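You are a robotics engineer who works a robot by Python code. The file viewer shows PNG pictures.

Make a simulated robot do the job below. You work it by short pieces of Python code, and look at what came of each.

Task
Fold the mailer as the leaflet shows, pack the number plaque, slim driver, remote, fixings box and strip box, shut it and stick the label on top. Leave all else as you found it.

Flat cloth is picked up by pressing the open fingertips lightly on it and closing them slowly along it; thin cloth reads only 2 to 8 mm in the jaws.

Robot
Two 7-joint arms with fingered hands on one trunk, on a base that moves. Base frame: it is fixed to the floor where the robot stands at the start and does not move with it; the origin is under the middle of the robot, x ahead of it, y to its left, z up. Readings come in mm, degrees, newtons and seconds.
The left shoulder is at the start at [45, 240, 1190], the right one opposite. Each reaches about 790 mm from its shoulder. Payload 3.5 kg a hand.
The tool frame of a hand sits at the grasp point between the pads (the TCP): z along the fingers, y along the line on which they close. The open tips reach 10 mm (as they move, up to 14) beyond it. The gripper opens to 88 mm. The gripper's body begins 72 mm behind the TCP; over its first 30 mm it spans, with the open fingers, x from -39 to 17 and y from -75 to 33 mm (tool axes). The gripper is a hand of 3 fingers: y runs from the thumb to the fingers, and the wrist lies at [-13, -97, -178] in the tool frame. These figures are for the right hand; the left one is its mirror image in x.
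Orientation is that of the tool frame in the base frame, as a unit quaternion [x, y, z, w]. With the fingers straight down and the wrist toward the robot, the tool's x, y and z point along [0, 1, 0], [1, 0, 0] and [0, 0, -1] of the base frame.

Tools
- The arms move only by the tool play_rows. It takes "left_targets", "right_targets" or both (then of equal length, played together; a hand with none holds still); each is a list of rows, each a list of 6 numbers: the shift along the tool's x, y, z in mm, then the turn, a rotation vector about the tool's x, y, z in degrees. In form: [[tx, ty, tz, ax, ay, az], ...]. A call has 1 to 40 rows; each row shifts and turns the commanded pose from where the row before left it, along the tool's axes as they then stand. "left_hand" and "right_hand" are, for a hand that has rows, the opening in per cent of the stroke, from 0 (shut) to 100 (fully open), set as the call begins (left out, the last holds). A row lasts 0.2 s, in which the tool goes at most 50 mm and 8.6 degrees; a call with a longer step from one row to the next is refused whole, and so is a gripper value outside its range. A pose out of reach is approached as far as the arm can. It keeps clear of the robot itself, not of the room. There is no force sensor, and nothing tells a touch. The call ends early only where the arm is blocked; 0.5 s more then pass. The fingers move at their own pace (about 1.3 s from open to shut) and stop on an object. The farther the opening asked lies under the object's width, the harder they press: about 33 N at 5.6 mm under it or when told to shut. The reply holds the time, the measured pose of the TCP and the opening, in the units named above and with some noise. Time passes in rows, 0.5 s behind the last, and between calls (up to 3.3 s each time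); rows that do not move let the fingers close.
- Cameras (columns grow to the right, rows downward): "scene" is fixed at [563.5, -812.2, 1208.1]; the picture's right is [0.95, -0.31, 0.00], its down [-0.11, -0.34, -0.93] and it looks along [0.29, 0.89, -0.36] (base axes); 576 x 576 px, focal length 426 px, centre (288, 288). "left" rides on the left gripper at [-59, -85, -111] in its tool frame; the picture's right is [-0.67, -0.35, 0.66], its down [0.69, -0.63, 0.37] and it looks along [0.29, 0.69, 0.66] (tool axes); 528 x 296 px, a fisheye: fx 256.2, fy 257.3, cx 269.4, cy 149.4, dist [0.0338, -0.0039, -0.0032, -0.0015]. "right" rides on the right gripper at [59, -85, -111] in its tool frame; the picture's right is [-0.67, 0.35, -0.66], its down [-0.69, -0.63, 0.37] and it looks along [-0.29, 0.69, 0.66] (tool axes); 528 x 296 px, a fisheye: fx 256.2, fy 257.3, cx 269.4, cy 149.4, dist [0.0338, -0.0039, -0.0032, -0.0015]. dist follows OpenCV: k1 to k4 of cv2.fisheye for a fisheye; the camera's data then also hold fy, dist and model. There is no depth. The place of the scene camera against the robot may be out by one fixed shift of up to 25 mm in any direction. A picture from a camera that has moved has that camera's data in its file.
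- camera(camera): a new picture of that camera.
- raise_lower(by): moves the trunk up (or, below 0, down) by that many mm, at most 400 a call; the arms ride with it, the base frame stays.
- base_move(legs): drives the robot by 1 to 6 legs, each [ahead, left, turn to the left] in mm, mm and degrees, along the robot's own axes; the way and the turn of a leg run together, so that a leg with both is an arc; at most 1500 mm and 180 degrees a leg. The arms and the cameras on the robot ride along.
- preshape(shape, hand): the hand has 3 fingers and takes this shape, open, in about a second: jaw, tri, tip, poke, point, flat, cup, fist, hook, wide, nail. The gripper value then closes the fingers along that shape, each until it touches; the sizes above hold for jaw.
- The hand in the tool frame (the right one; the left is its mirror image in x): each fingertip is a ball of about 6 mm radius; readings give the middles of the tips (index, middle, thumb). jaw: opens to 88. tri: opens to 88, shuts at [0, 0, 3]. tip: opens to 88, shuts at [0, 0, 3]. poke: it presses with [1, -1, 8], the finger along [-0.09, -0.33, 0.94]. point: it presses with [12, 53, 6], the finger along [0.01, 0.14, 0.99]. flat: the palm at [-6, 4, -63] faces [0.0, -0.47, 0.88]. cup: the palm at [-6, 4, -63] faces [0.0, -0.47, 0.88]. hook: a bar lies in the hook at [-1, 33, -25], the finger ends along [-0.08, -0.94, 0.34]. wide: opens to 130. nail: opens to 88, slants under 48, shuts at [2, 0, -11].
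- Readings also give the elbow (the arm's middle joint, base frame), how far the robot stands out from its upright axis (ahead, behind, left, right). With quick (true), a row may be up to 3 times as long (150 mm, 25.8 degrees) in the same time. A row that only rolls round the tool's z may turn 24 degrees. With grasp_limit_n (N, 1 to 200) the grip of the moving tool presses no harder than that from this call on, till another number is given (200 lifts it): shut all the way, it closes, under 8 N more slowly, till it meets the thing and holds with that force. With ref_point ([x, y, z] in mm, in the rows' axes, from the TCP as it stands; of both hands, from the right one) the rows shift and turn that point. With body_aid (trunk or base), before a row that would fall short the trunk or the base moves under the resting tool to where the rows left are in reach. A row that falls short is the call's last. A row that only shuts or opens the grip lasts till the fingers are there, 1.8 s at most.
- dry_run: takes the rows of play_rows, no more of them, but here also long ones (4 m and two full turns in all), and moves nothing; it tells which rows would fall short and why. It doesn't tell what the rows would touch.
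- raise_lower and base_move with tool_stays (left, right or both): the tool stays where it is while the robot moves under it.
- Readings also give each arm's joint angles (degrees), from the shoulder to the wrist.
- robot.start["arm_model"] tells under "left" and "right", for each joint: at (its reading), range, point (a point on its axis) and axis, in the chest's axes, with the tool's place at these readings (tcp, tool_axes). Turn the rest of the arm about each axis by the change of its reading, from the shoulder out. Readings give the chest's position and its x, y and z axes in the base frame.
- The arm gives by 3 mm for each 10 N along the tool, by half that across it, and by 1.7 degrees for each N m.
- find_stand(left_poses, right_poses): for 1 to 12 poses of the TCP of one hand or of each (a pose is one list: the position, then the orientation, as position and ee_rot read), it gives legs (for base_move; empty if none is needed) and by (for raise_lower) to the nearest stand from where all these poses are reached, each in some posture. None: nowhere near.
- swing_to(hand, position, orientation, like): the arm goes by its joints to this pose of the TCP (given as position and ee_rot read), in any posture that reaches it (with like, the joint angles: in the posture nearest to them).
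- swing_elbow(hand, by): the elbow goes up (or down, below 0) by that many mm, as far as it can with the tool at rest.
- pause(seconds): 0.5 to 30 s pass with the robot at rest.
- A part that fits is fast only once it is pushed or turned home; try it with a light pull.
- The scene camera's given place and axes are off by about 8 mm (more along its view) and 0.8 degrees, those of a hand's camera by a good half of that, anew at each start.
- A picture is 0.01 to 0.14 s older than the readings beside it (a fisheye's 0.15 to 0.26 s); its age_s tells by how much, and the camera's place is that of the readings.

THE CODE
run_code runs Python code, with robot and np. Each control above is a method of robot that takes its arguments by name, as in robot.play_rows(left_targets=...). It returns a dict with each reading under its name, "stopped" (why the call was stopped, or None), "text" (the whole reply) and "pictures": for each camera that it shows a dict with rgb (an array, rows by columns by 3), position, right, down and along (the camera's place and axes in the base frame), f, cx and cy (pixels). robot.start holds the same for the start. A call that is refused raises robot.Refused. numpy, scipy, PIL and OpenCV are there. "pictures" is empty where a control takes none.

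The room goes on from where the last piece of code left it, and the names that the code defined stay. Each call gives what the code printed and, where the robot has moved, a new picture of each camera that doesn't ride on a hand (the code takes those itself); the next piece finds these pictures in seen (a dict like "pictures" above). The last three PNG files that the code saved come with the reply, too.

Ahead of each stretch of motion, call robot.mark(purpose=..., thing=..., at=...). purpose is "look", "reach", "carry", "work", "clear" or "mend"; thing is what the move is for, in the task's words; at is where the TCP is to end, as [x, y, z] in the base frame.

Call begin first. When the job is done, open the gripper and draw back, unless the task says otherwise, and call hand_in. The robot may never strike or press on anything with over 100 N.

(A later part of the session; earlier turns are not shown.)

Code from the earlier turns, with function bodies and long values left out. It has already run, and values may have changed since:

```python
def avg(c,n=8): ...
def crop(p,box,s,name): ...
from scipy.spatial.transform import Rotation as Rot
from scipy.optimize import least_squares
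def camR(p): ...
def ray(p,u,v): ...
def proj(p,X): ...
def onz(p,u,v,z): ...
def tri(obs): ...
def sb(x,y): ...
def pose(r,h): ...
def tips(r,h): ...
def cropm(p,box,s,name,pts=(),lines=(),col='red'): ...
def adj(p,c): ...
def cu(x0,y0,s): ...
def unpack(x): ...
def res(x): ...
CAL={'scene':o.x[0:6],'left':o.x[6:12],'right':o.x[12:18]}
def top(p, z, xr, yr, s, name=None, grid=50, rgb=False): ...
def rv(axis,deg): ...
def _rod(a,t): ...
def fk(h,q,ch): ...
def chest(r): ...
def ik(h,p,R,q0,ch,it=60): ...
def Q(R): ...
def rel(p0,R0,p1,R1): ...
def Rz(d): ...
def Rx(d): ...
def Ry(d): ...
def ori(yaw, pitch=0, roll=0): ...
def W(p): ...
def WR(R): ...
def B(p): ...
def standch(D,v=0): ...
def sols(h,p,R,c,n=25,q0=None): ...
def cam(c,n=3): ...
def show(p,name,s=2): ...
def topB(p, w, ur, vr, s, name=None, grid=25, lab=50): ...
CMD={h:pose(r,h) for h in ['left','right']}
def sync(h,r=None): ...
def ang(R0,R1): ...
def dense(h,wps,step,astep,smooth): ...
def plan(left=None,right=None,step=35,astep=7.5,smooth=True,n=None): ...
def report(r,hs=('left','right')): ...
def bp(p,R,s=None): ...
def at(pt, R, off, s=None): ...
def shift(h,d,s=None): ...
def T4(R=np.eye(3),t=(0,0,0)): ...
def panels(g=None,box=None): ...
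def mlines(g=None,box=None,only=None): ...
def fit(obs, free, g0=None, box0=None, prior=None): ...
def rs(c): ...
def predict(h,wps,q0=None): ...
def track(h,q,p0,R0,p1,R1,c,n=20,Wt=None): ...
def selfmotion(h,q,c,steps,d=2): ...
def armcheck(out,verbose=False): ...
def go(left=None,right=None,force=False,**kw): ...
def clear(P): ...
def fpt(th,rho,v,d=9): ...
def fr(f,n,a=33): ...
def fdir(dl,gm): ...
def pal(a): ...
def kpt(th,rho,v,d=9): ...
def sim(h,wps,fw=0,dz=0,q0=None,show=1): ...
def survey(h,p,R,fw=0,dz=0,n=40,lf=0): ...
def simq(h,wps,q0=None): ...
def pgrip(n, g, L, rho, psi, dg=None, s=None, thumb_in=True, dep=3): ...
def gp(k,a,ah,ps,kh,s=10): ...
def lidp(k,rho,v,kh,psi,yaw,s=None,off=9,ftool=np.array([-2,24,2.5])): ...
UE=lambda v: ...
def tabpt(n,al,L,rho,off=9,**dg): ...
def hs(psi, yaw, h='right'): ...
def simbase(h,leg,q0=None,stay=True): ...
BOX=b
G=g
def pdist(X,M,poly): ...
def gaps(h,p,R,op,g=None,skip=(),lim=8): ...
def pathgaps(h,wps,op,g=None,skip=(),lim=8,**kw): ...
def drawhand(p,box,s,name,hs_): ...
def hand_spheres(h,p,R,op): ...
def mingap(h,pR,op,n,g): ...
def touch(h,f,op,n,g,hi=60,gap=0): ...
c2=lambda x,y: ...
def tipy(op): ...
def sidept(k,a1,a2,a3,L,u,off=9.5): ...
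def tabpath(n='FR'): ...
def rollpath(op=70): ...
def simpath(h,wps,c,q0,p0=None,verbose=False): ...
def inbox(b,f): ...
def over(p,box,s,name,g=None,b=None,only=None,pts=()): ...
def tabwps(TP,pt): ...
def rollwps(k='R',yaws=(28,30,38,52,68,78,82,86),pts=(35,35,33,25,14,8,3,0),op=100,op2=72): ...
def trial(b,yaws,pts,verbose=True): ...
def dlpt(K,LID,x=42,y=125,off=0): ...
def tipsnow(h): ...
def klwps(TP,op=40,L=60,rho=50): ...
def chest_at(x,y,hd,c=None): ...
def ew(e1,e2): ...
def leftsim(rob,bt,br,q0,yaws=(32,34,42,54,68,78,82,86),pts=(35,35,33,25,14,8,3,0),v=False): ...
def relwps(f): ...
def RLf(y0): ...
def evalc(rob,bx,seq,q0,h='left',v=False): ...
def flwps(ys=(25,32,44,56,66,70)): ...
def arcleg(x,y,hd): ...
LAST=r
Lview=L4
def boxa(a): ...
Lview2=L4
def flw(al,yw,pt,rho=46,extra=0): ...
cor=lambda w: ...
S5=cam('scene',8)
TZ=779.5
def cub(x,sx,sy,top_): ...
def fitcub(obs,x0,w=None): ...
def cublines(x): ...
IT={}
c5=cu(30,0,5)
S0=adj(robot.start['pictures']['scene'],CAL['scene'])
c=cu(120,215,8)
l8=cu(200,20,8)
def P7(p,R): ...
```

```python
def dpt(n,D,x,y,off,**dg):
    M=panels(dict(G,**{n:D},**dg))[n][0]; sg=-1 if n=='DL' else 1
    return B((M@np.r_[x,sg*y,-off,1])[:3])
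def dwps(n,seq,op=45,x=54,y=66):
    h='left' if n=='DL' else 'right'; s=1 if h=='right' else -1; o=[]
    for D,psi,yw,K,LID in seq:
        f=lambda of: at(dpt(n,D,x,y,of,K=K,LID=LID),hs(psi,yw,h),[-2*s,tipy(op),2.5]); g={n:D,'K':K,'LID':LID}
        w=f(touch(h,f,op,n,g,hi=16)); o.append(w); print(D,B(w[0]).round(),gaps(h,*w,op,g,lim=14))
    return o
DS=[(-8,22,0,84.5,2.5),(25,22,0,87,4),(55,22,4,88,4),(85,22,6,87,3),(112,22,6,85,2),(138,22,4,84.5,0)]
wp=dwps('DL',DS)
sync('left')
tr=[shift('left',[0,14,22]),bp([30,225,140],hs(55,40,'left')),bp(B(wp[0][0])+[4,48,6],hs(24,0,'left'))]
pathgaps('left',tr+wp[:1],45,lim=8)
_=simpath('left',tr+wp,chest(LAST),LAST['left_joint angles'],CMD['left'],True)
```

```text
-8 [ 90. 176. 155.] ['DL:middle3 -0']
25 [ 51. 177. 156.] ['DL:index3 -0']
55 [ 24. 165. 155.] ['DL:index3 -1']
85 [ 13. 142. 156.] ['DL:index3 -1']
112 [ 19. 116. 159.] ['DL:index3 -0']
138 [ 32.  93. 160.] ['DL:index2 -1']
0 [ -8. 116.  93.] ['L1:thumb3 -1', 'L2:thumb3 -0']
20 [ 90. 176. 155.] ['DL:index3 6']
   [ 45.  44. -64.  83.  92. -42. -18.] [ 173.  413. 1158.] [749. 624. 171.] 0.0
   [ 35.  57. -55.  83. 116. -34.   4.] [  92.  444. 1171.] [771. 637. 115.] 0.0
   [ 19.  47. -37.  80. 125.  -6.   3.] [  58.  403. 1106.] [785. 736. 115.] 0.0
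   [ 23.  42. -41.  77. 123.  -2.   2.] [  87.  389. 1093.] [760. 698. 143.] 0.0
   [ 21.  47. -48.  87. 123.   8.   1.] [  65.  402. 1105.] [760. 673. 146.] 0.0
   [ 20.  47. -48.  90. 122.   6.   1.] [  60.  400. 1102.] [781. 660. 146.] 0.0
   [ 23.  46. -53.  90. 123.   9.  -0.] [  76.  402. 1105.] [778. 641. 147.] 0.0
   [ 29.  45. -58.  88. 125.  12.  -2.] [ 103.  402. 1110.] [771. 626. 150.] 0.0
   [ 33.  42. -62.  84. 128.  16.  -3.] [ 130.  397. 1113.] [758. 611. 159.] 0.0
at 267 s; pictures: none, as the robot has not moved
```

```python
DS=[(-8,42,0,84.5,2.5),(25,42,0,87,4),(55,42,4,88,4),(85,42,6,87,3),(112,42,6,85,2),(138,42,4,84.5,0)]
wp=dwps('DL',DS)
tr=[shift('left',[0,14,24]),bp([20,215,150],hs(65,40,'left')),bp(B(wp[0][0])+[4,44,14],hs(44,0,'left'))]
pathgaps('left',tr+wp[:1],45,lim=6)
r_=simpath('left',tr+wp,chest(LAST),LAST['left_joint angles'],CMD['left'],True)
if min(s[2][2] for s in r_)>105:
    robot.mark(purpose='reach',thing='mailer left dust flap',at=wp[0][0].round().tolist())
    r=go(left=tr+[wp[0]+(20,)],right=[shift('right',[0,-2,0])],lh=45,rh=0)
    robot.mark(purpose='work',thing='mailer left dust flap',at=wp[-1][0].round().tolist())
    r=go(left=wp[1:4],step=16)
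    S5=cam('scene',4); L4=cam('left',3); R4=cam('right',2); gg=dict(G,DL=85,K=87,LID=3)
    over(S5,(60,140,330,360),4,'s.png',g=gg); over(L4,(0,0,528,296),2,'l.png',g=gg)
```

```text
-8 [ 90. 175. 155.] ['DL:middle3 -1']
25 [ 52. 176. 156.] ['DL:index3 -0']
55 [ 26. 166. 155.] ['DL:index3 -0']
85 [ 14. 143. 157.] ['DL:index3 -1']
112 [ 18. 117. 159.] ['DL:index3 -0']
138 [ 30.  94. 160.] ['DL:index2 -0']
0 [ -8. 116.  93.] ['L1:thumb3 -1', 'L2:thumb3 -0']
18 [ 90. 175. 155.] ['DL:palm 4']
   [ 46.  44. -64.  83.  92. -42. -18.] [ 173.  414. 1159.] [749. 624. 170.] 0.0
   [ 38.  60. -58.  93.  85. -34.  32.] [  94.  451. 1187.] [772. 637. 109.] 0.0
   [ 21.  48. -33.  91.  47. -33.  84.] [  67.  408. 1113.] [789. 715. 108.] 0.1
   [ 23.  39. -33.  87.  41. -33.  85.] [  94.  384. 1090.] [753. 682. 141.] 0.0
   [ 16.  38. -30.  95.  36. -38.  89.] [  66.  371. 1074.] [747. 658. 172.] 0.0
   [ 15.  39. -32.  99.  36. -37.  88.] [  59.  371. 1075.] [747. 644. 173.] 0.0
   [ 17.  37. -34.  99.  36. -39.  88.] [  70.  364. 1069.] [739. 625. 173.] 0.0
   [ 19.  33. -34.  96.  34. -41.  88.] [  93.  354. 1064.] [721. 609. 183.] 0.0
   [ 22.  28. -33.  92.  31. -43.  90.] [ 117.  339. 1058.] [699. 595. 200.] 0.0
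left B [ 91.4 175.4 155.1] err [ 1.7  0.6 -0.2] aerr 0.3 w 38.7 q [23, 39, -33, 86, 41, -33, 84] elb [94.0, 386.0, 1088.0]
   tipsB [[116.4, 169.2, 156.6], [117.2, 179.2, 146.7], [65.8, 173.4, 153.3]]
right B [-91.1 -25.7  44.6] err [-1.2 -1.3  7.1] aerr 0.4 w 0.1 q [65, 30, -105, 82, 30, -38, 94] elb [554.0, -198.0, 1195.0]
   tipsB [[-86.8, -20.4, 42.2], [-86.2, -34.6, 42.4], [-95.9, -25.2, 40.9]]
t 270.2 stopped None chest [120.4, -60.6, 1304.7]
left B [ 15.6 149.5 156.5] err [ 2.   6.6 -0. ] aerr 0.8 w 41.5 q [15, 36, -32, 99, 35, -40, 87] elb [66.0, 363.0, 1065.0]
   tipsB [[44.5, 142.1, 157.0], [41.7, 151.0, 148.2], [-10.1, 149.9, 154.6]]
t 271.9 stopped None chest [118.7, -58.4, 1303.8]
at 272 s; pictures: scene, s.png, l.png
```

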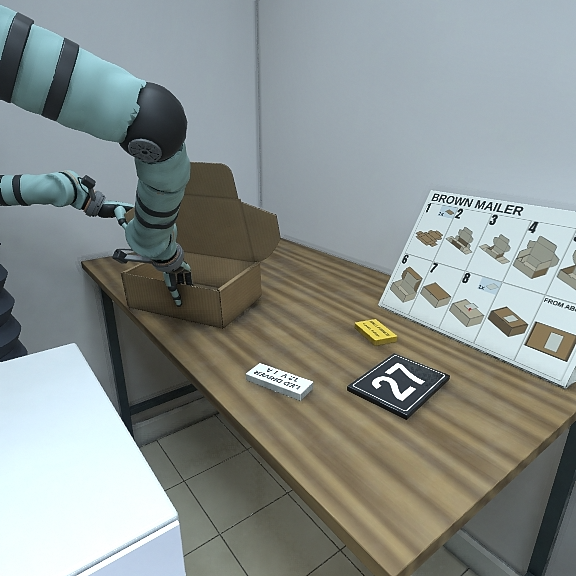

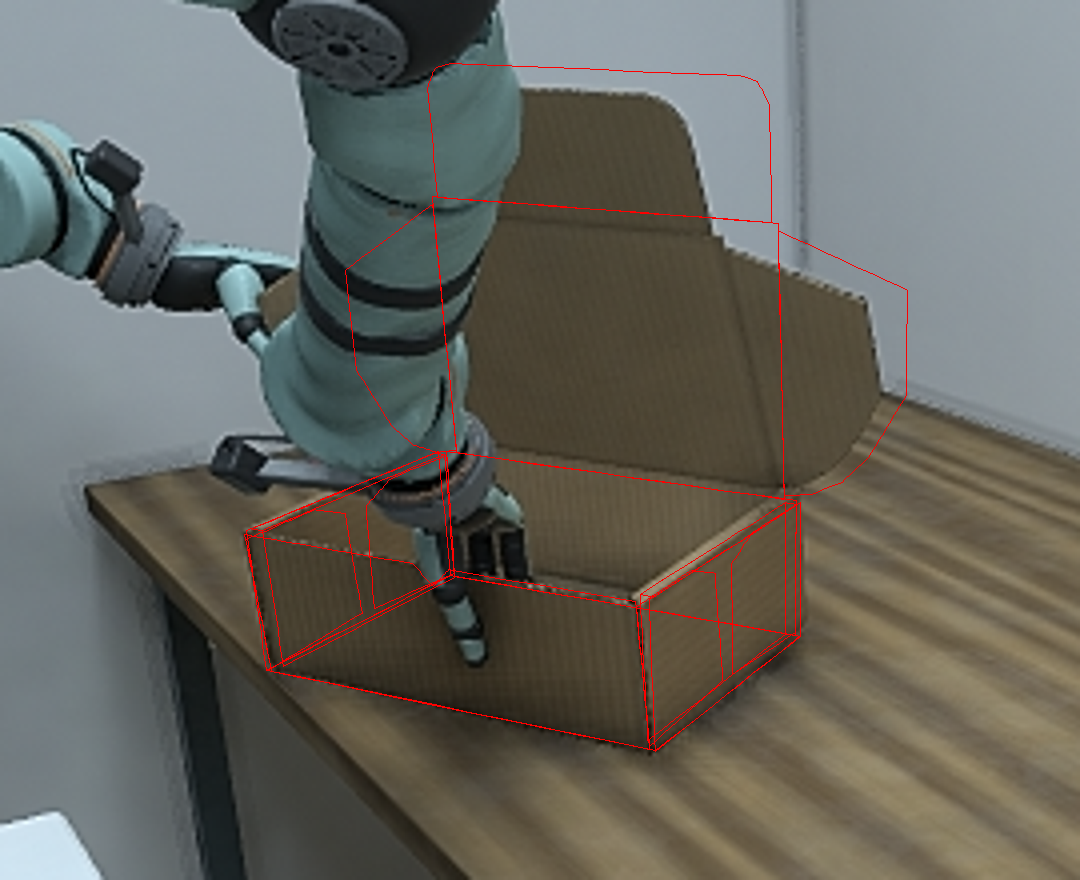

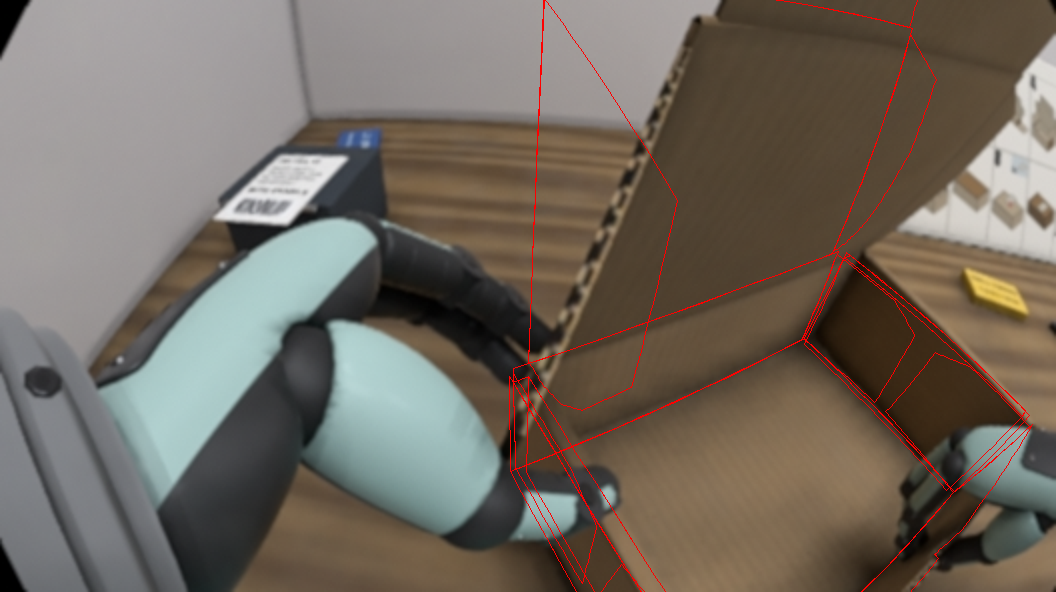

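```python
c=cu(60,140,4)
obs=[(S5,'base',(-89,-134),*c(651,750)),(S5,'base',(88,-135),*c(803,632)),(S5,'F',5,*c(640,598)),(S5,'LID',(167.5,-122),*c(720,237)),(S5,'DR',5,*c(866,300)),(S5,'LID',(0,-122),*c(787,487)),(L4,'DL',5,*c2(699,20)),(L4,'LID',(0,-122),*c2(858,253)),(L4,'base',(86,-126),*c2(812,338))]
g,b=fit(obs,['x','y','a','tp','K','LID','DL','DR'],dict(G,DL=40,LID=20),BOX)
over(L4,(0,0,528,296),2,'l.png',g=g,b=b); Ljam=L4; Sjam=S5
robot.mark(purpose='mend',thing='mailer left dust flap',at=wp[1][0].round().tolist())
r=go(left=[wp[2],wp[1]],step=20); report(r,['right'])
S5=cam('scene',4); L4=cam('left',3)
over(S5,(60,140,330,360),4,'s.png'); over(L4,(0,0,528,296),2,'l2.png')
```

```text
res [1.1, 5.4, -3.2, -3.1, -3.5, 8.6, 19.2, -5.5, 2.7, -8.7, -7.0, 1.0, -0.7, 5.9, -2.4, 3.7, -4.8, 0.1]
{'K': np.float64(91.0), 'LID': np.float64(-30.2), 'DL': np.float64(107.9), 'DR': np.float64(27.4)} [613.9 188.9 782. ] 51.7 {'tp': np.float64(-7.2)}
left B [ 54.6 176.9 154.8] err [ 2.5  0.8 -1.5] aerr 0.2 w 39.3 q [16, 38, -30, 95, 36, -38, 89] elb [63.0, 371.0, 1073.0]
   tipsB [[79.1, 171.4, 156.4], [80.9, 180.8, 144.6], [29.0, 174.8, 153.1]]
t 273.2 stopped None chest [120.4, -59.4, 1302.9]
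right B [-91.  -26.6  44. ] err [-1.1 -2.1  6.5] aerr 0.4 w 0.1 q [65, 31, -105, 82, 30, -38, 94] elb [554.0, -200.0, 1191.0]
   tipsB [[-86.2, -21.2, 41.9], [-86.1, -35.4, 41.8], [-95.8, -26.1, 40.3]]
t 273.2 stopped None chest [120.4, -59.4, 1302.9]
at 273 s; pictures: scene, l.png, s.png, l2.png
```

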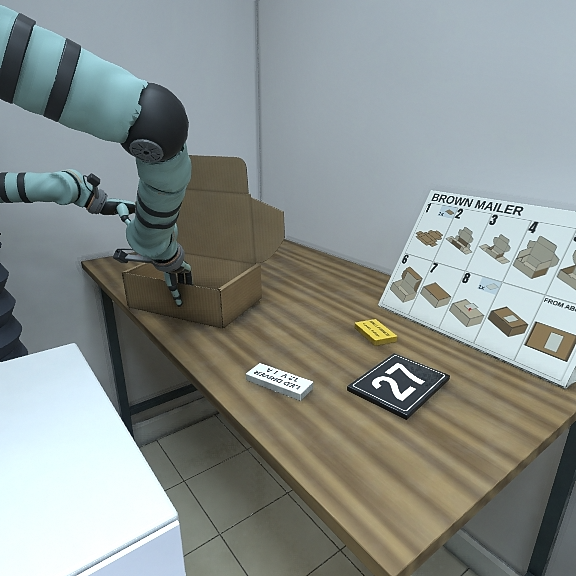

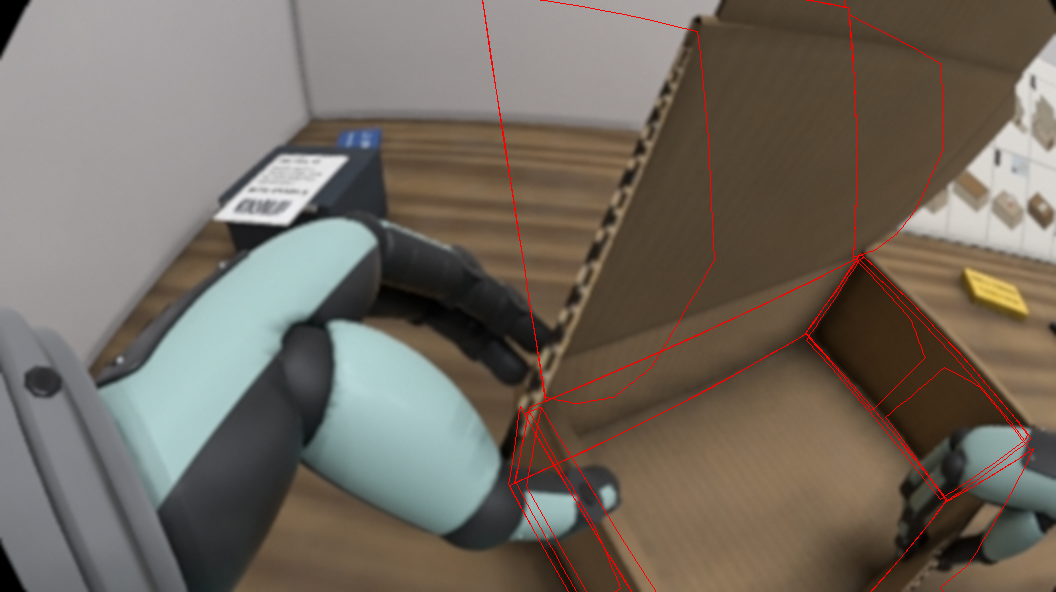

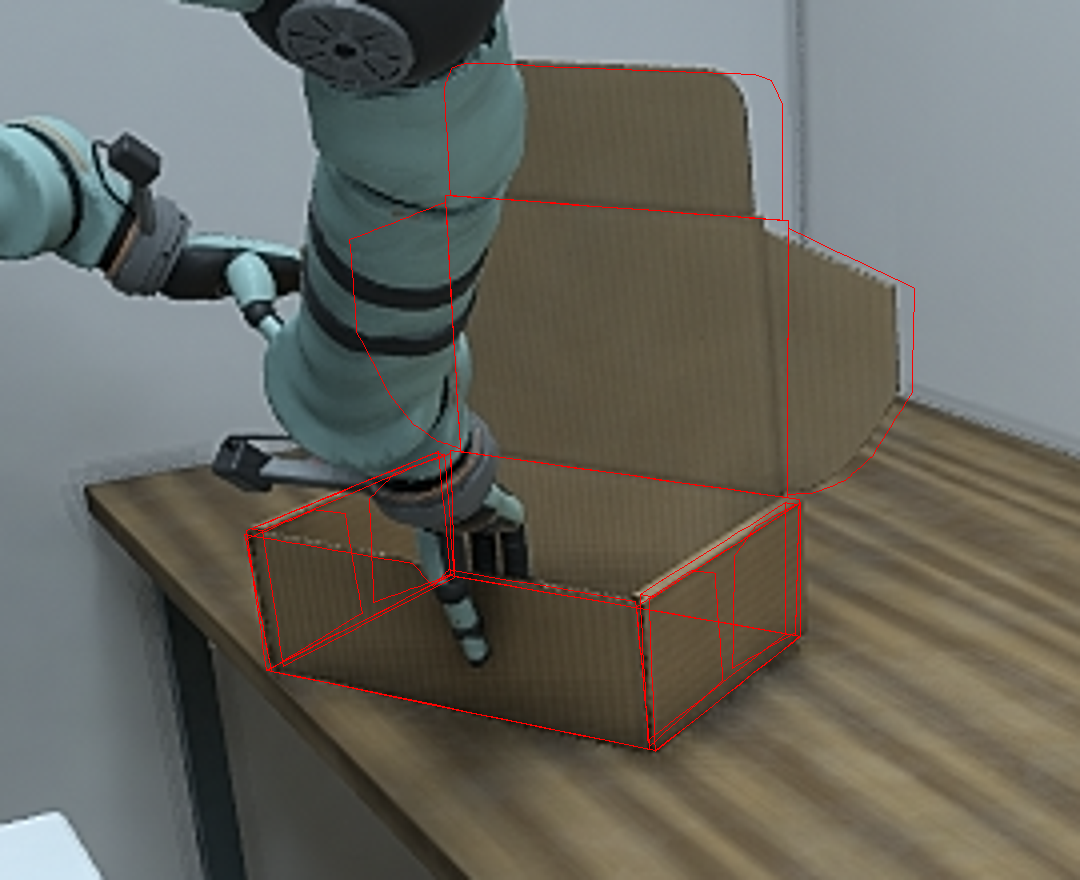

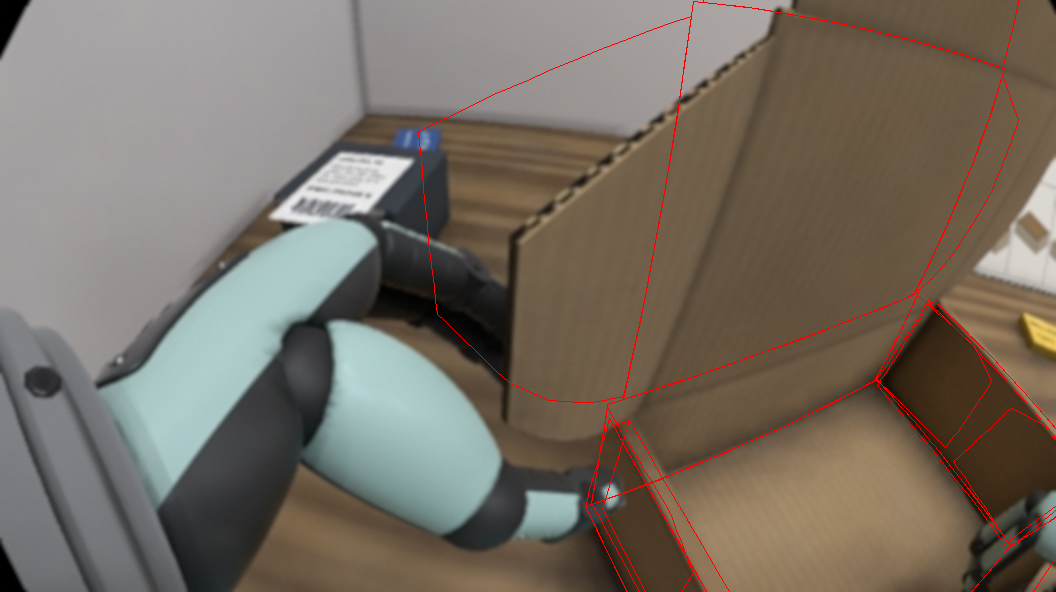

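```python
obs=[(S5,'base',(-89,-134),*c(653,749)),(S5,'base',(88,-135),*c(802,636)),(S5,'F',5,*c(642,598)),(S5,'LID',(167.5,-122),*c(763,217)),(S5,'DR',5,*c(897,287)),(S5,'LID',(0,-122),*c(785,492)),(L4,'DL',5,*c2(516,240)),(L4,'DL',4,*c2(508,420)),(L4,'LID',(167.5,122),*c2(779,11)),(L4,'LID',(0,122),*c2(640,412)),(L4,'base',(86,-126),*c2(884,381))]
g,b=fit(obs,['x','y','a','K','LID','DL','DR'],dict(G,DL=15,LID=8),BOX)
over(L4,(0,0,528,296),2,'l2.png',g=g,b=b)
obs=[(Sjam,'base',(-89,-134),*c(651,750)),(Sjam,'base',(88,-135),*c(803,632)),(Sjam,'LID',(167.5,-122),*c(720,237)),(Sjam,'DR',5,*c(866,300)),(Sjam,'LID',(0,-122),*c(787,487)),(Ljam,'DL',6,*c2(699,20)),(Ljam,'DL',5,*c2(520,430)),(Ljam,'LID',(0,-122),*c2(858,253)),(Ljam,'base',(86,-126),*c2(812,338))]
g2,b2=fit(obs,['x','y','a','z','tp','K','LID','DL','DR'],dict(G,DL=40,LID=20),BOX)
```

```text
res [0.9, 1.6, 1.3, 0.7, -1.1, 1.6, 1.9, 2.9, 1.6, 2.1, 0.0, 2.8, 0.4, -0.5, 0.0, 0.0, -3.2, 7.7, 0.8, 0.1, -2.9, 1.7]
{'K': np.float64(90.3), 'LID': np.float64(3.2), 'DL': np.float64(20.4), 'DR': np.float64(-4.9)} [623.2 188.8 782. ] 48.74 {}
res [-0.4, 0.0, -1.4, -2.7, 0.5, -1.6, -0.7, -0.6, -3.9, -0.1, 0.1, 1.7, 0.3, -0.7, -0.5, -0.3, 0.6, -0.4]
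{'K': np.float64(90.5), 'LID': np.float64(14.2), 'DL': np.float64(42.4), 'DR': np.float64(-0.2)} [616.5 185.2 791.2] 49.62 {'tp': np.float64(-2.7)}
at 273 s; pictures: l2.png
```

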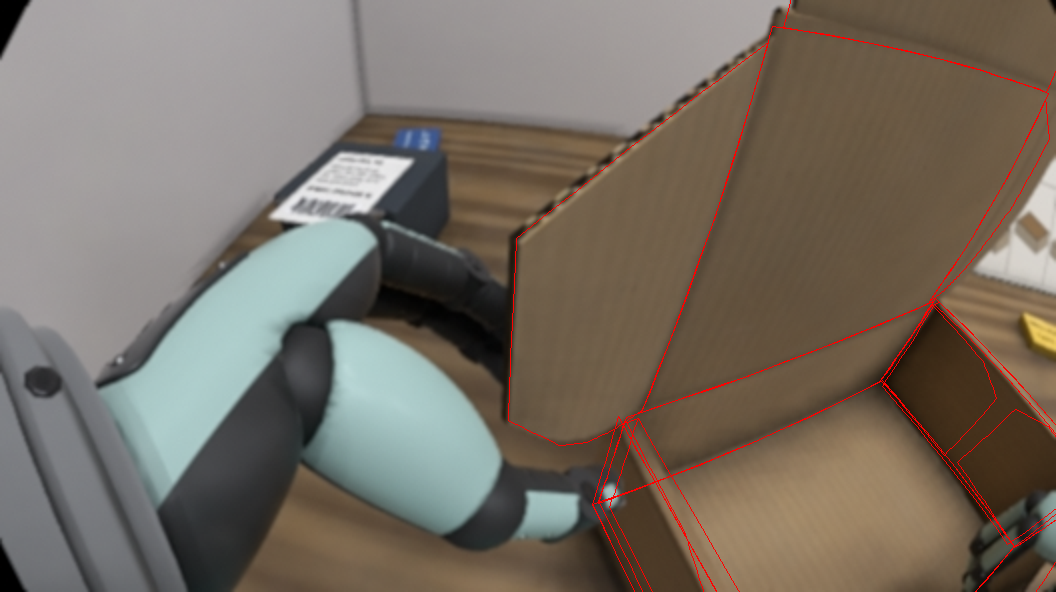

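```python
BOX.update(b); G.update(K=88,LID=3,DL=20)
def dpinch(n,D,K,LID,yw,psi=45,x=54,y=70,up=0):
    h='left' if n=='DL' else 'right'
    return at(dpt(n,D,x,y,1.4,K=K,LID=LID)+[0,0,up],hs(psi,-yw,h),[0,0,3])
PS=[(19,87,2,12,0),(32,86,-1,20,1),(50,85,-5,32,2),(72,84.5,-7,45,2),(96,84.5,-7,55,2)]
wp=[dpinch('DL',D,K,L_,yw,up=up) for D,K,L_,yw,up in PS]
for w,t in zip(wp,PS): print(B(w[0]).round(),gaps('left',*w,2,dict(DL=t[0],K=t[1],LID=t[2]),skip=(),lim=20),[ (nm,round(float(pdist(c_[None],*panels(dict(G,DL=t[0],K=t[1],LID=t[2]))['DL'])[0]-r_),1)) for c_,r_,nm in hand_spheres('left',*w,2) if nm in('index2','thumb2')][2::2])
w2=dwps('DL',[(100,45,-50,84.5,-6),(120,45,-35,84.5,-6),(140,45,-20,84.5,-8)],y=70)
_=simpath('left',wp+w2,chest(LAST),LAST['left_joint angles'],CMD['left'],True)
def handgap(a,b_):
    A=hand_spheres('left',*a[:2],20); Bq=hand_spheres('right',*b_[:2],2)
    return min(np.linalg.norm(x[0]-y[0])-x[1]-y[1] for x in A for y in Bq)
print([int(handgap(w,CMD['right'])) for w in wp+w2])
```

```text
[ 77. 176. 160.] ['DL:index3 -1'] [('index2', 18.0), ('thumb2', 19.2), ('thumb2', 9.3)]
[ 72. 171. 163.] ['DL:index3 -2'] [('index2', 17.3), ('thumb2', 19.4), ('thumb2', 8.5)]
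[ 66. 160. 167.] ['DL:index3 -3'] [('index2', 16.6), ('thumb2', 19.6), ('thumb2', 6.8)]
[ 60. 142. 171.] ['DL:index3 -4'] [('index2', 17.2), ('thumb2', 17.7), ('thumb2', 2.9)]
[ 57. 119. 171.] ['DL:thumb2 -5'] [('index2', 17.3), ('thumb2', 15.6), ('thumb2', -2.1)]
100 [ 38. 106. 170.] ['DL:index3 -0']
120 [ 36.  92. 169.] ['DL:index3 -1']
140 [ 45.  80. 169.] ['DL:index3 -1']
   [ 17.  27. -23.  94.  24. -52.  99.] [  90.  332. 1049.] [699. 635. 177.] 0.0
   [ 14.  20. -20.  97.  14. -60. 107.] [  96.  297. 1031.] [662. 606. 220.] 0.0
   [ 14.   9. -18.  97.  -0. -70. 117.] [ 116.  246. 1017.] [606. 563. 255.] 0.0
   [ 15.  -2. -16.  93. -16. -78. 129.] [ 147.  194. 1018.] [547. 515. 310.] 0.0
   [ 19. -11. -15.  84. -26. -84. 141.] [ 180.  160. 1031.] [507. 479. 369.] 0.0
   [ 16. -10. -18.  87. -25. -83. 138.] [ 167.  158. 1025.] [507. 466. 410.] 0.0
   [ 16.  -2. -21.  92. -13. -74. 124.] [ 151.  193. 1019.] [508. 466. 372.] 0.0
   [ 19.   7. -24.  91.   3. -65. 111.] [ 148.  243. 1026.] [545. 488. 324.] 0.0
[209, 202, 183, 139, 94, 89, 116, 125]
at 273 s; pictures: none, as the robot has not moved
```

```python
import inspect
names=[n for n,v in list(globals().items()) if callable(v) and hasattr(v,'__code__') and not n.startswith('_')]
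S=cam('scene'); Lc=cam('left'); Rc=cam('right')
show(S,'s.png',2); show(Lc,'l.png',2); show(Rc,'r.png',2)
report(LAST)
print(LAST['text'])
```

```text
left B [ 54.6 181.  154.8] err [ 2.5  0.8 -1.5] aerr 0.2 w 39.3 q [16, 38, -30, 95, 36, -38, 89] elb [63.0, 371.0, 1073.0]
   tipsB [[79.1, 175.8, 156.4], [80.9, 185.1, 144.6], [29.0, 178.7, 153.1]]
right B [-89.2 -23.7  44. ] err [-1.1 -2.1  6.5] aerr 0.4 w 0.1 q [65, 31, -105, 82, 30, -38, 94] elb [554.0, -200.0, 1191.0]
   tipsB [[-84.4, -18.3, 41.9], [-84.3, -32.5, 41.8], [-94.0, -23.3, 40.3]]
t 273.2 stopped None chest [120.4, -59.4, 1302.9]
clock: 273.2
left_position: [523.1, 349.2, 936.8]
left_ee_rot: [0.317, 0.857, -0.142, 0.381]
left_gripper_width: 39.3
left_shape: jaw
left_fingertips: [[-4.9, 24.5, 3.0], [10.1, 26.4, 3.9], [-0.1, -25.6, 2.7]]
left_joint angles: [16.2, 37.9, -29.8, 95.4, 35.7, -38.2, 88.6]
left_elbow: [63.2, 371.1, 1072.7]
right_position: [582.2, 106.1, 826.0]
right_ee_rot: [0.287, 0.958, 0.001, 0.001]
right_gripper_width: 0.1
right_shape: jaw
right_fingertips: [[4.7, 5.5, 2.1], [-9.4, 3.7, 2.2], [1.1, -4.7, 3.7]]
right_joint angles: [64.8, 30.6, -104.9, 81.6, 29.6, -38.2, 93.9]
right_elbow: [554.0, -199.6, 1191.3]
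left joints allow a turn about the tool's z of: [130.0, -90.0]
trunk travel left (down, up): [-377.0, 77.0]
robot x, y, heading: [143.9, -49.4, 26.8]
stands out: [561.0, 252.0, 487.0, 394.0]
chest position: [120.4, -59.4, 1302.9]
chest axes: [[0.8925, 0.4507, -0.018], [-0.4508, 0.8926, -0.0003], [0.0159, 0.0084, 0.9998]]
at 273 s; pictures: s.png, l.png, r.png
```

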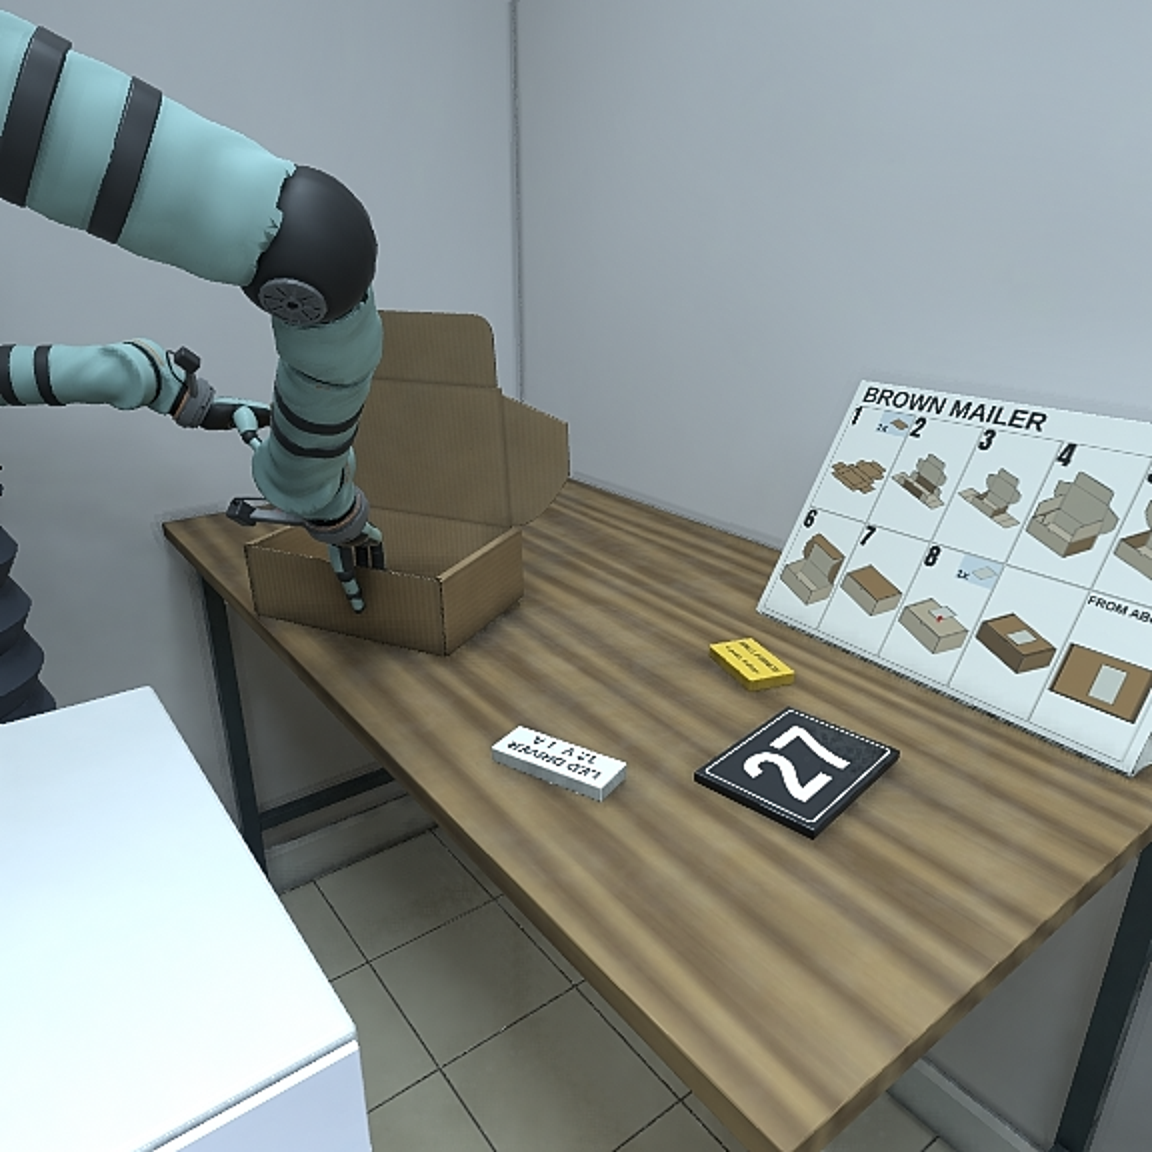

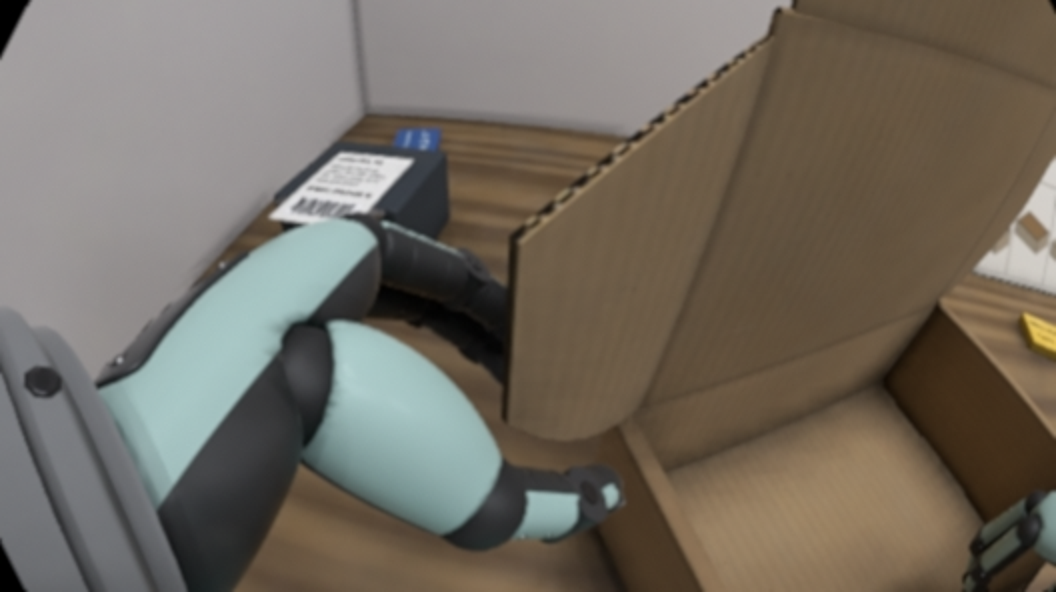

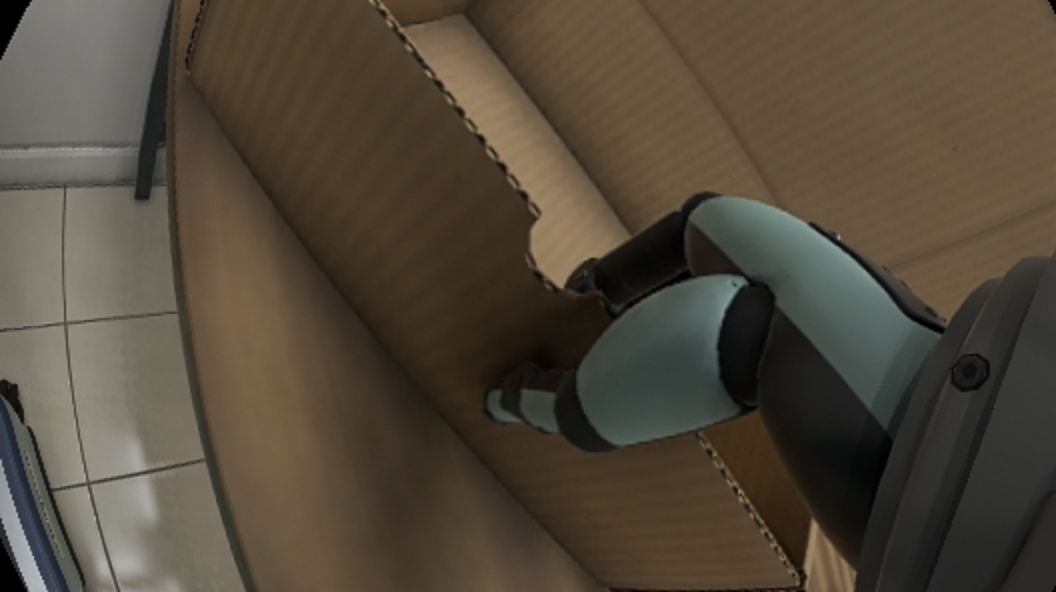

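```python
over(Lc,(150,0,528,296),3,'l.png')
over(S,(100,140,320,340),5,'s.png')
print(PS)
for w in wp: print(B(w[0]).round(1), (Rz(BOX['a']).T@w[1]).round(2).T.tolist())
for w in w2: print(B(w[0]).round(1), (Rz(BOX['a']).T@w[1]).round(2).T.tolist())
print(B(CMD['left'][0]))
```

```text
[(19, 87, 2, 12, 0), (32, 86, -1, 20, 1), (50, 85, -5, 32, 2), (72, 84.5, -7, 45, 2), (96, 84.5, -7, 55, 2)]
[ 76.6 175.6 159.8] [[-0.15, 0.69, -0.71], [0.98, 0.21, 0.0], [0.15, -0.69, -0.71]]
[ 71.7 170.5 162.5] [[-0.24, 0.66, -0.71], [0.94, 0.34, 0.0], [0.24, -0.66, -0.71]]
[ 66.3 159.6 167.3] [[-0.37, 0.6, -0.71], [0.85, 0.53, 0.0], [0.37, -0.6, -0.71]]
[ 59.8 141.5 170.6] [[-0.5, 0.5, -0.71], [0.71, 0.71, 0.0], [0.5, -0.5, -0.71]]
[ 56.7 119.  171.2] [[-0.58, 0.41, -0.71], [0.57, 0.82, 0.0], [0.58, -0.41, -0.71]]
[ 38.5 105.7 169.9] [[-0.54, 0.45, -0.71], [0.64, 0.77, 0.0], [0.54, -0.45, -0.71]]
[ 36.1  91.6 169.5] [[-0.41, 0.58, -0.71], [0.82, 0.57, 0.0], [0.41, -0.58, -0.71]]
[ 44.9  79.8 168.6] [[-0.24, 0.66, -0.71], [0.94, 0.34, 0.0], [0.24, -0.66, -0.71]]
[ 52.02437147 180.17547483 156.30485   ]
at 273 s; pictures: l.png, s.png
```

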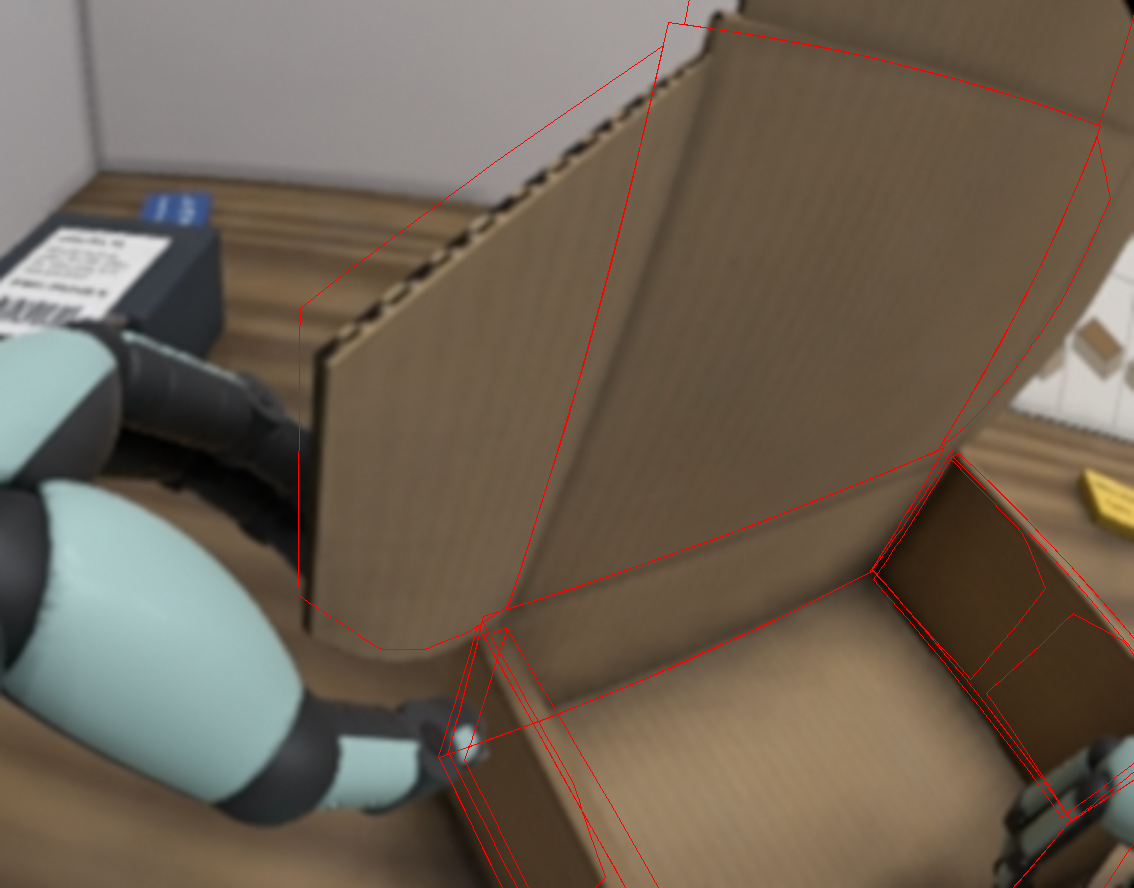

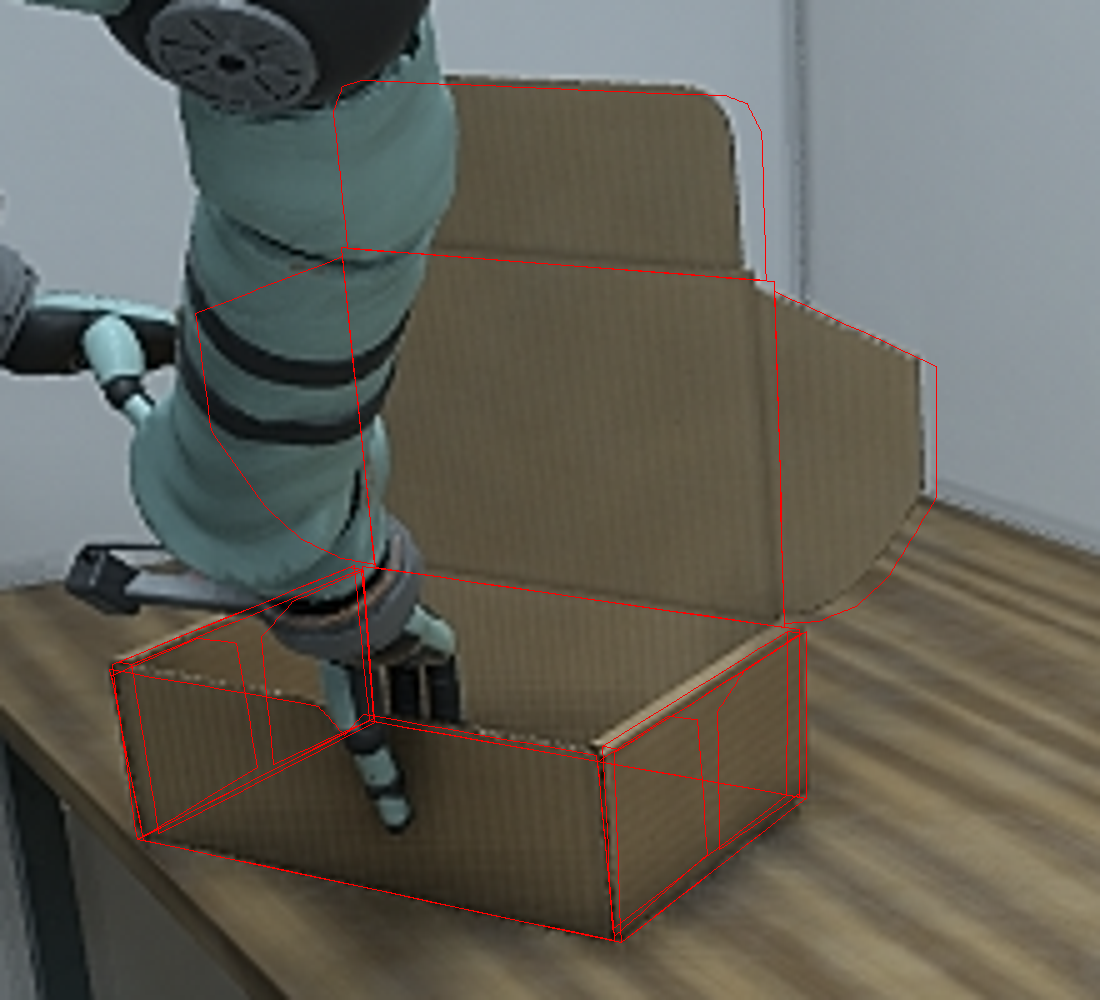

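```python
robot.mark(purpose='reach',thing='left dust flap of the mailer',at=[float(x) for x in wp[0][0]])
r=go(left=[wp[0]],lh=24,n=3)
Lc=cam('left'); S=cam('scene')
over(Lc,(150,0,528,296),3,'l.png')
over(S,(100,140,320,340),5,'s.png')
```

```text
left B [ 76.6 174.7 158.7] err [ 0.  -0.9 -1.1] aerr 0.3 w 17.7 q [16, 28, -23, 95, 24, -53, 99] elb [90.0, 332.0, 1049.0]
   tipsB [[84.9, 174.1, 161.9], [84.2, 182.3, 152.6], [73.9, 175.0, 161.5]]
t 274.3 stopped None chest [120.7, -59.6, 1302.9]
at 274 s; pictures: scene, l.png, s.png
```

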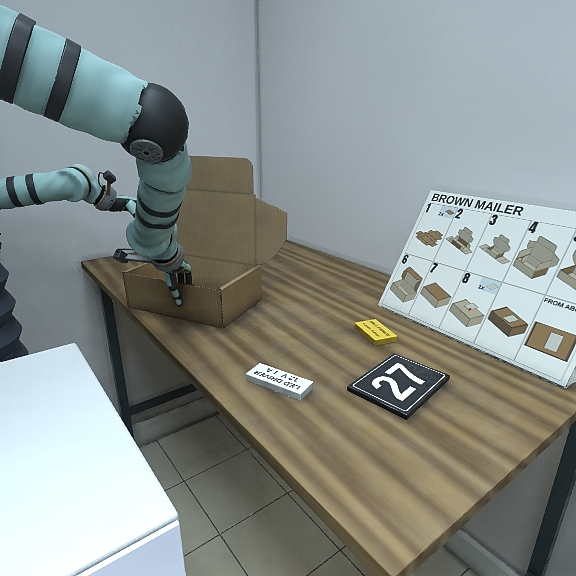

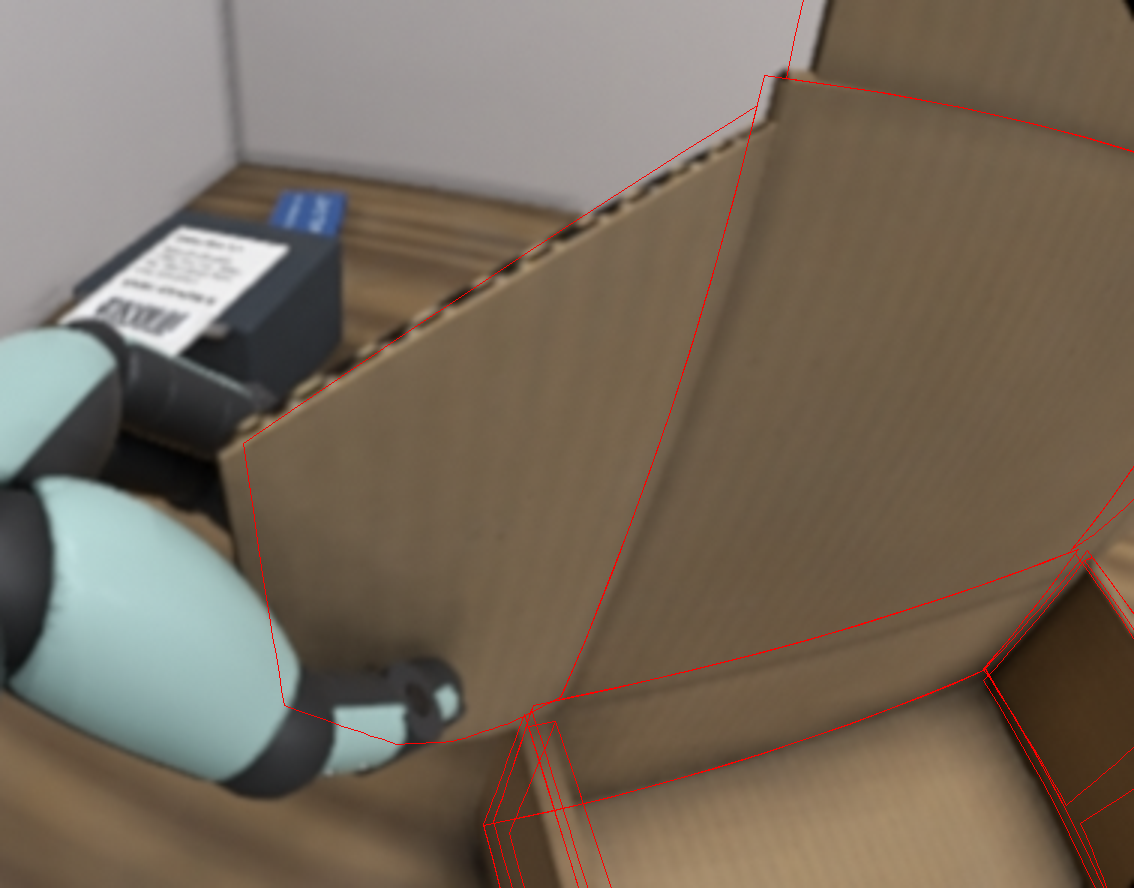

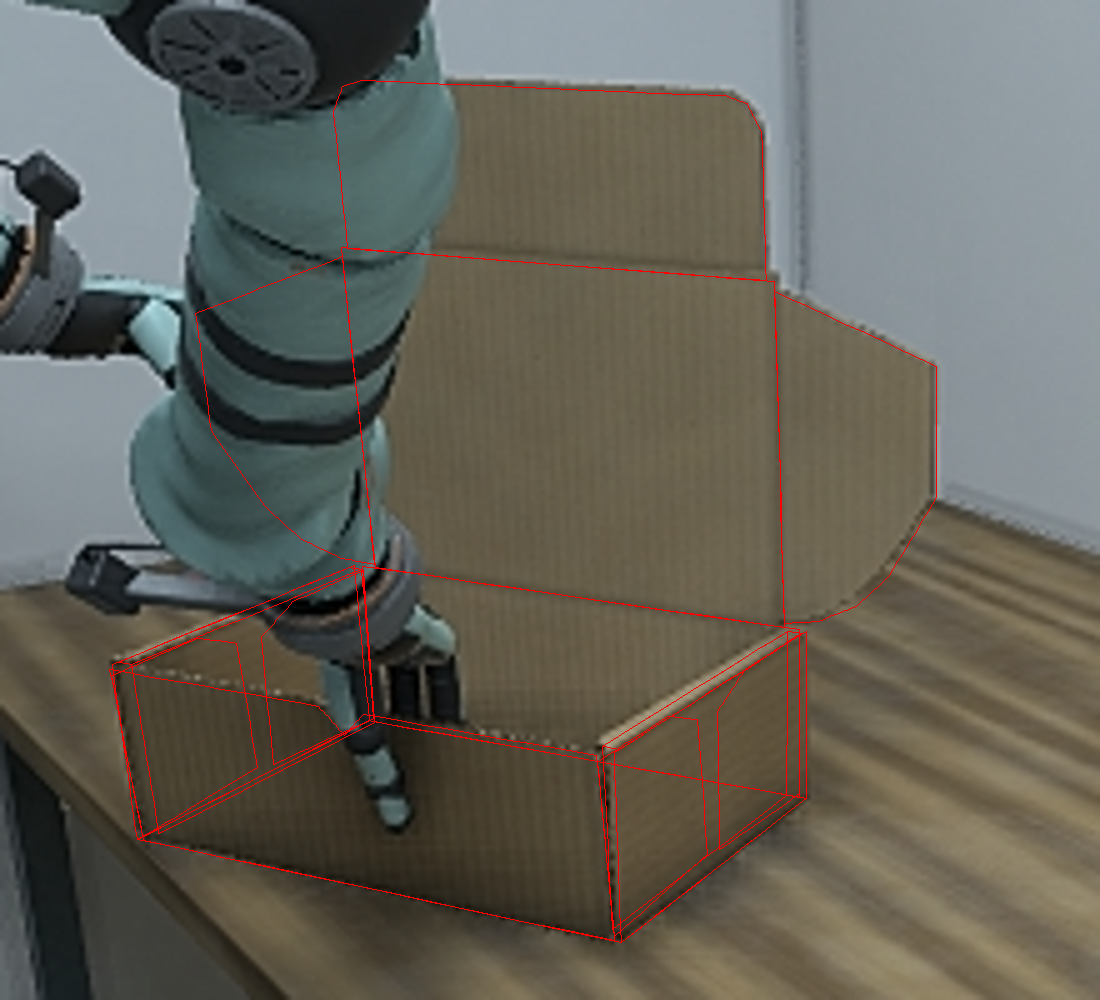

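```python
print(LAST['text']); print(tipsnow('left'))
d=robot.dry_run(left_targets=[[0,0,0,0,0,0]]); print(d['text'])
```

```text
clock: 274.3
left_position: [542.4, 361.6, 940.7]
left_ee_rot: [0.235, 0.894, -0.097, 0.368]
left_gripper_width: 17.7
left_shape: jaw
left_fingertips: [[-3.9, 8.0, -0.7], [8.5, 9.0, 0.1], [-1.3, -2.6, -2.6]]
left_joint angles: [16.2, 27.6, -23.0, 94.9, 23.9, -52.7, 98.8]
left_elbow: [89.9, 331.9, 1048.7]
right_position: [582.2, 106.1, 826.0]
right_ee_rot: [0.287, 0.958, 0.001, 0.001]
right_gripper_width: 0.1
right_shape: jaw
right_fingertips: [[4.7, 5.5, 2.1], [-9.4, 3.7, 2.2], [1.1, -4.7, 3.7]]
right_joint angles: [64.8, 30.6, -104.9, 81.6, 29.6, -38.2, 93.9]
right_elbow: [554.0, -199.6, 1191.3]
left joints allow a turn about the tool's z of: [320.0, -140.0]
trunk travel left (down, up): [-377.0, 77.0]
robot x, y, heading: [143.9, -49.3, 26.8]
stands out: [571.0, 252.0, 438.0, 394.0]
chest position: [120.7, -59.6, 1302.9]
chest axes: [[0.8925, 0.4507, -0.0181], [-0.4508, 0.8926, 0.0], [0.0162, 0.0082, 0.9998]]
[[ 85.21136708 176.0891326  162.        ]
 [ 85.10600341 185.30807497 153.        ]
 [ 74.58122924 176.07611263 162.        ]]
every row is in reach
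left fingertips at the last pose, as now bent (base frame): [[547.0, 369.0, 944.0], [540.0, 375.0, 935.0], [540.0, 361.0, 944.0]]
at 274 s; pictures: scene
```

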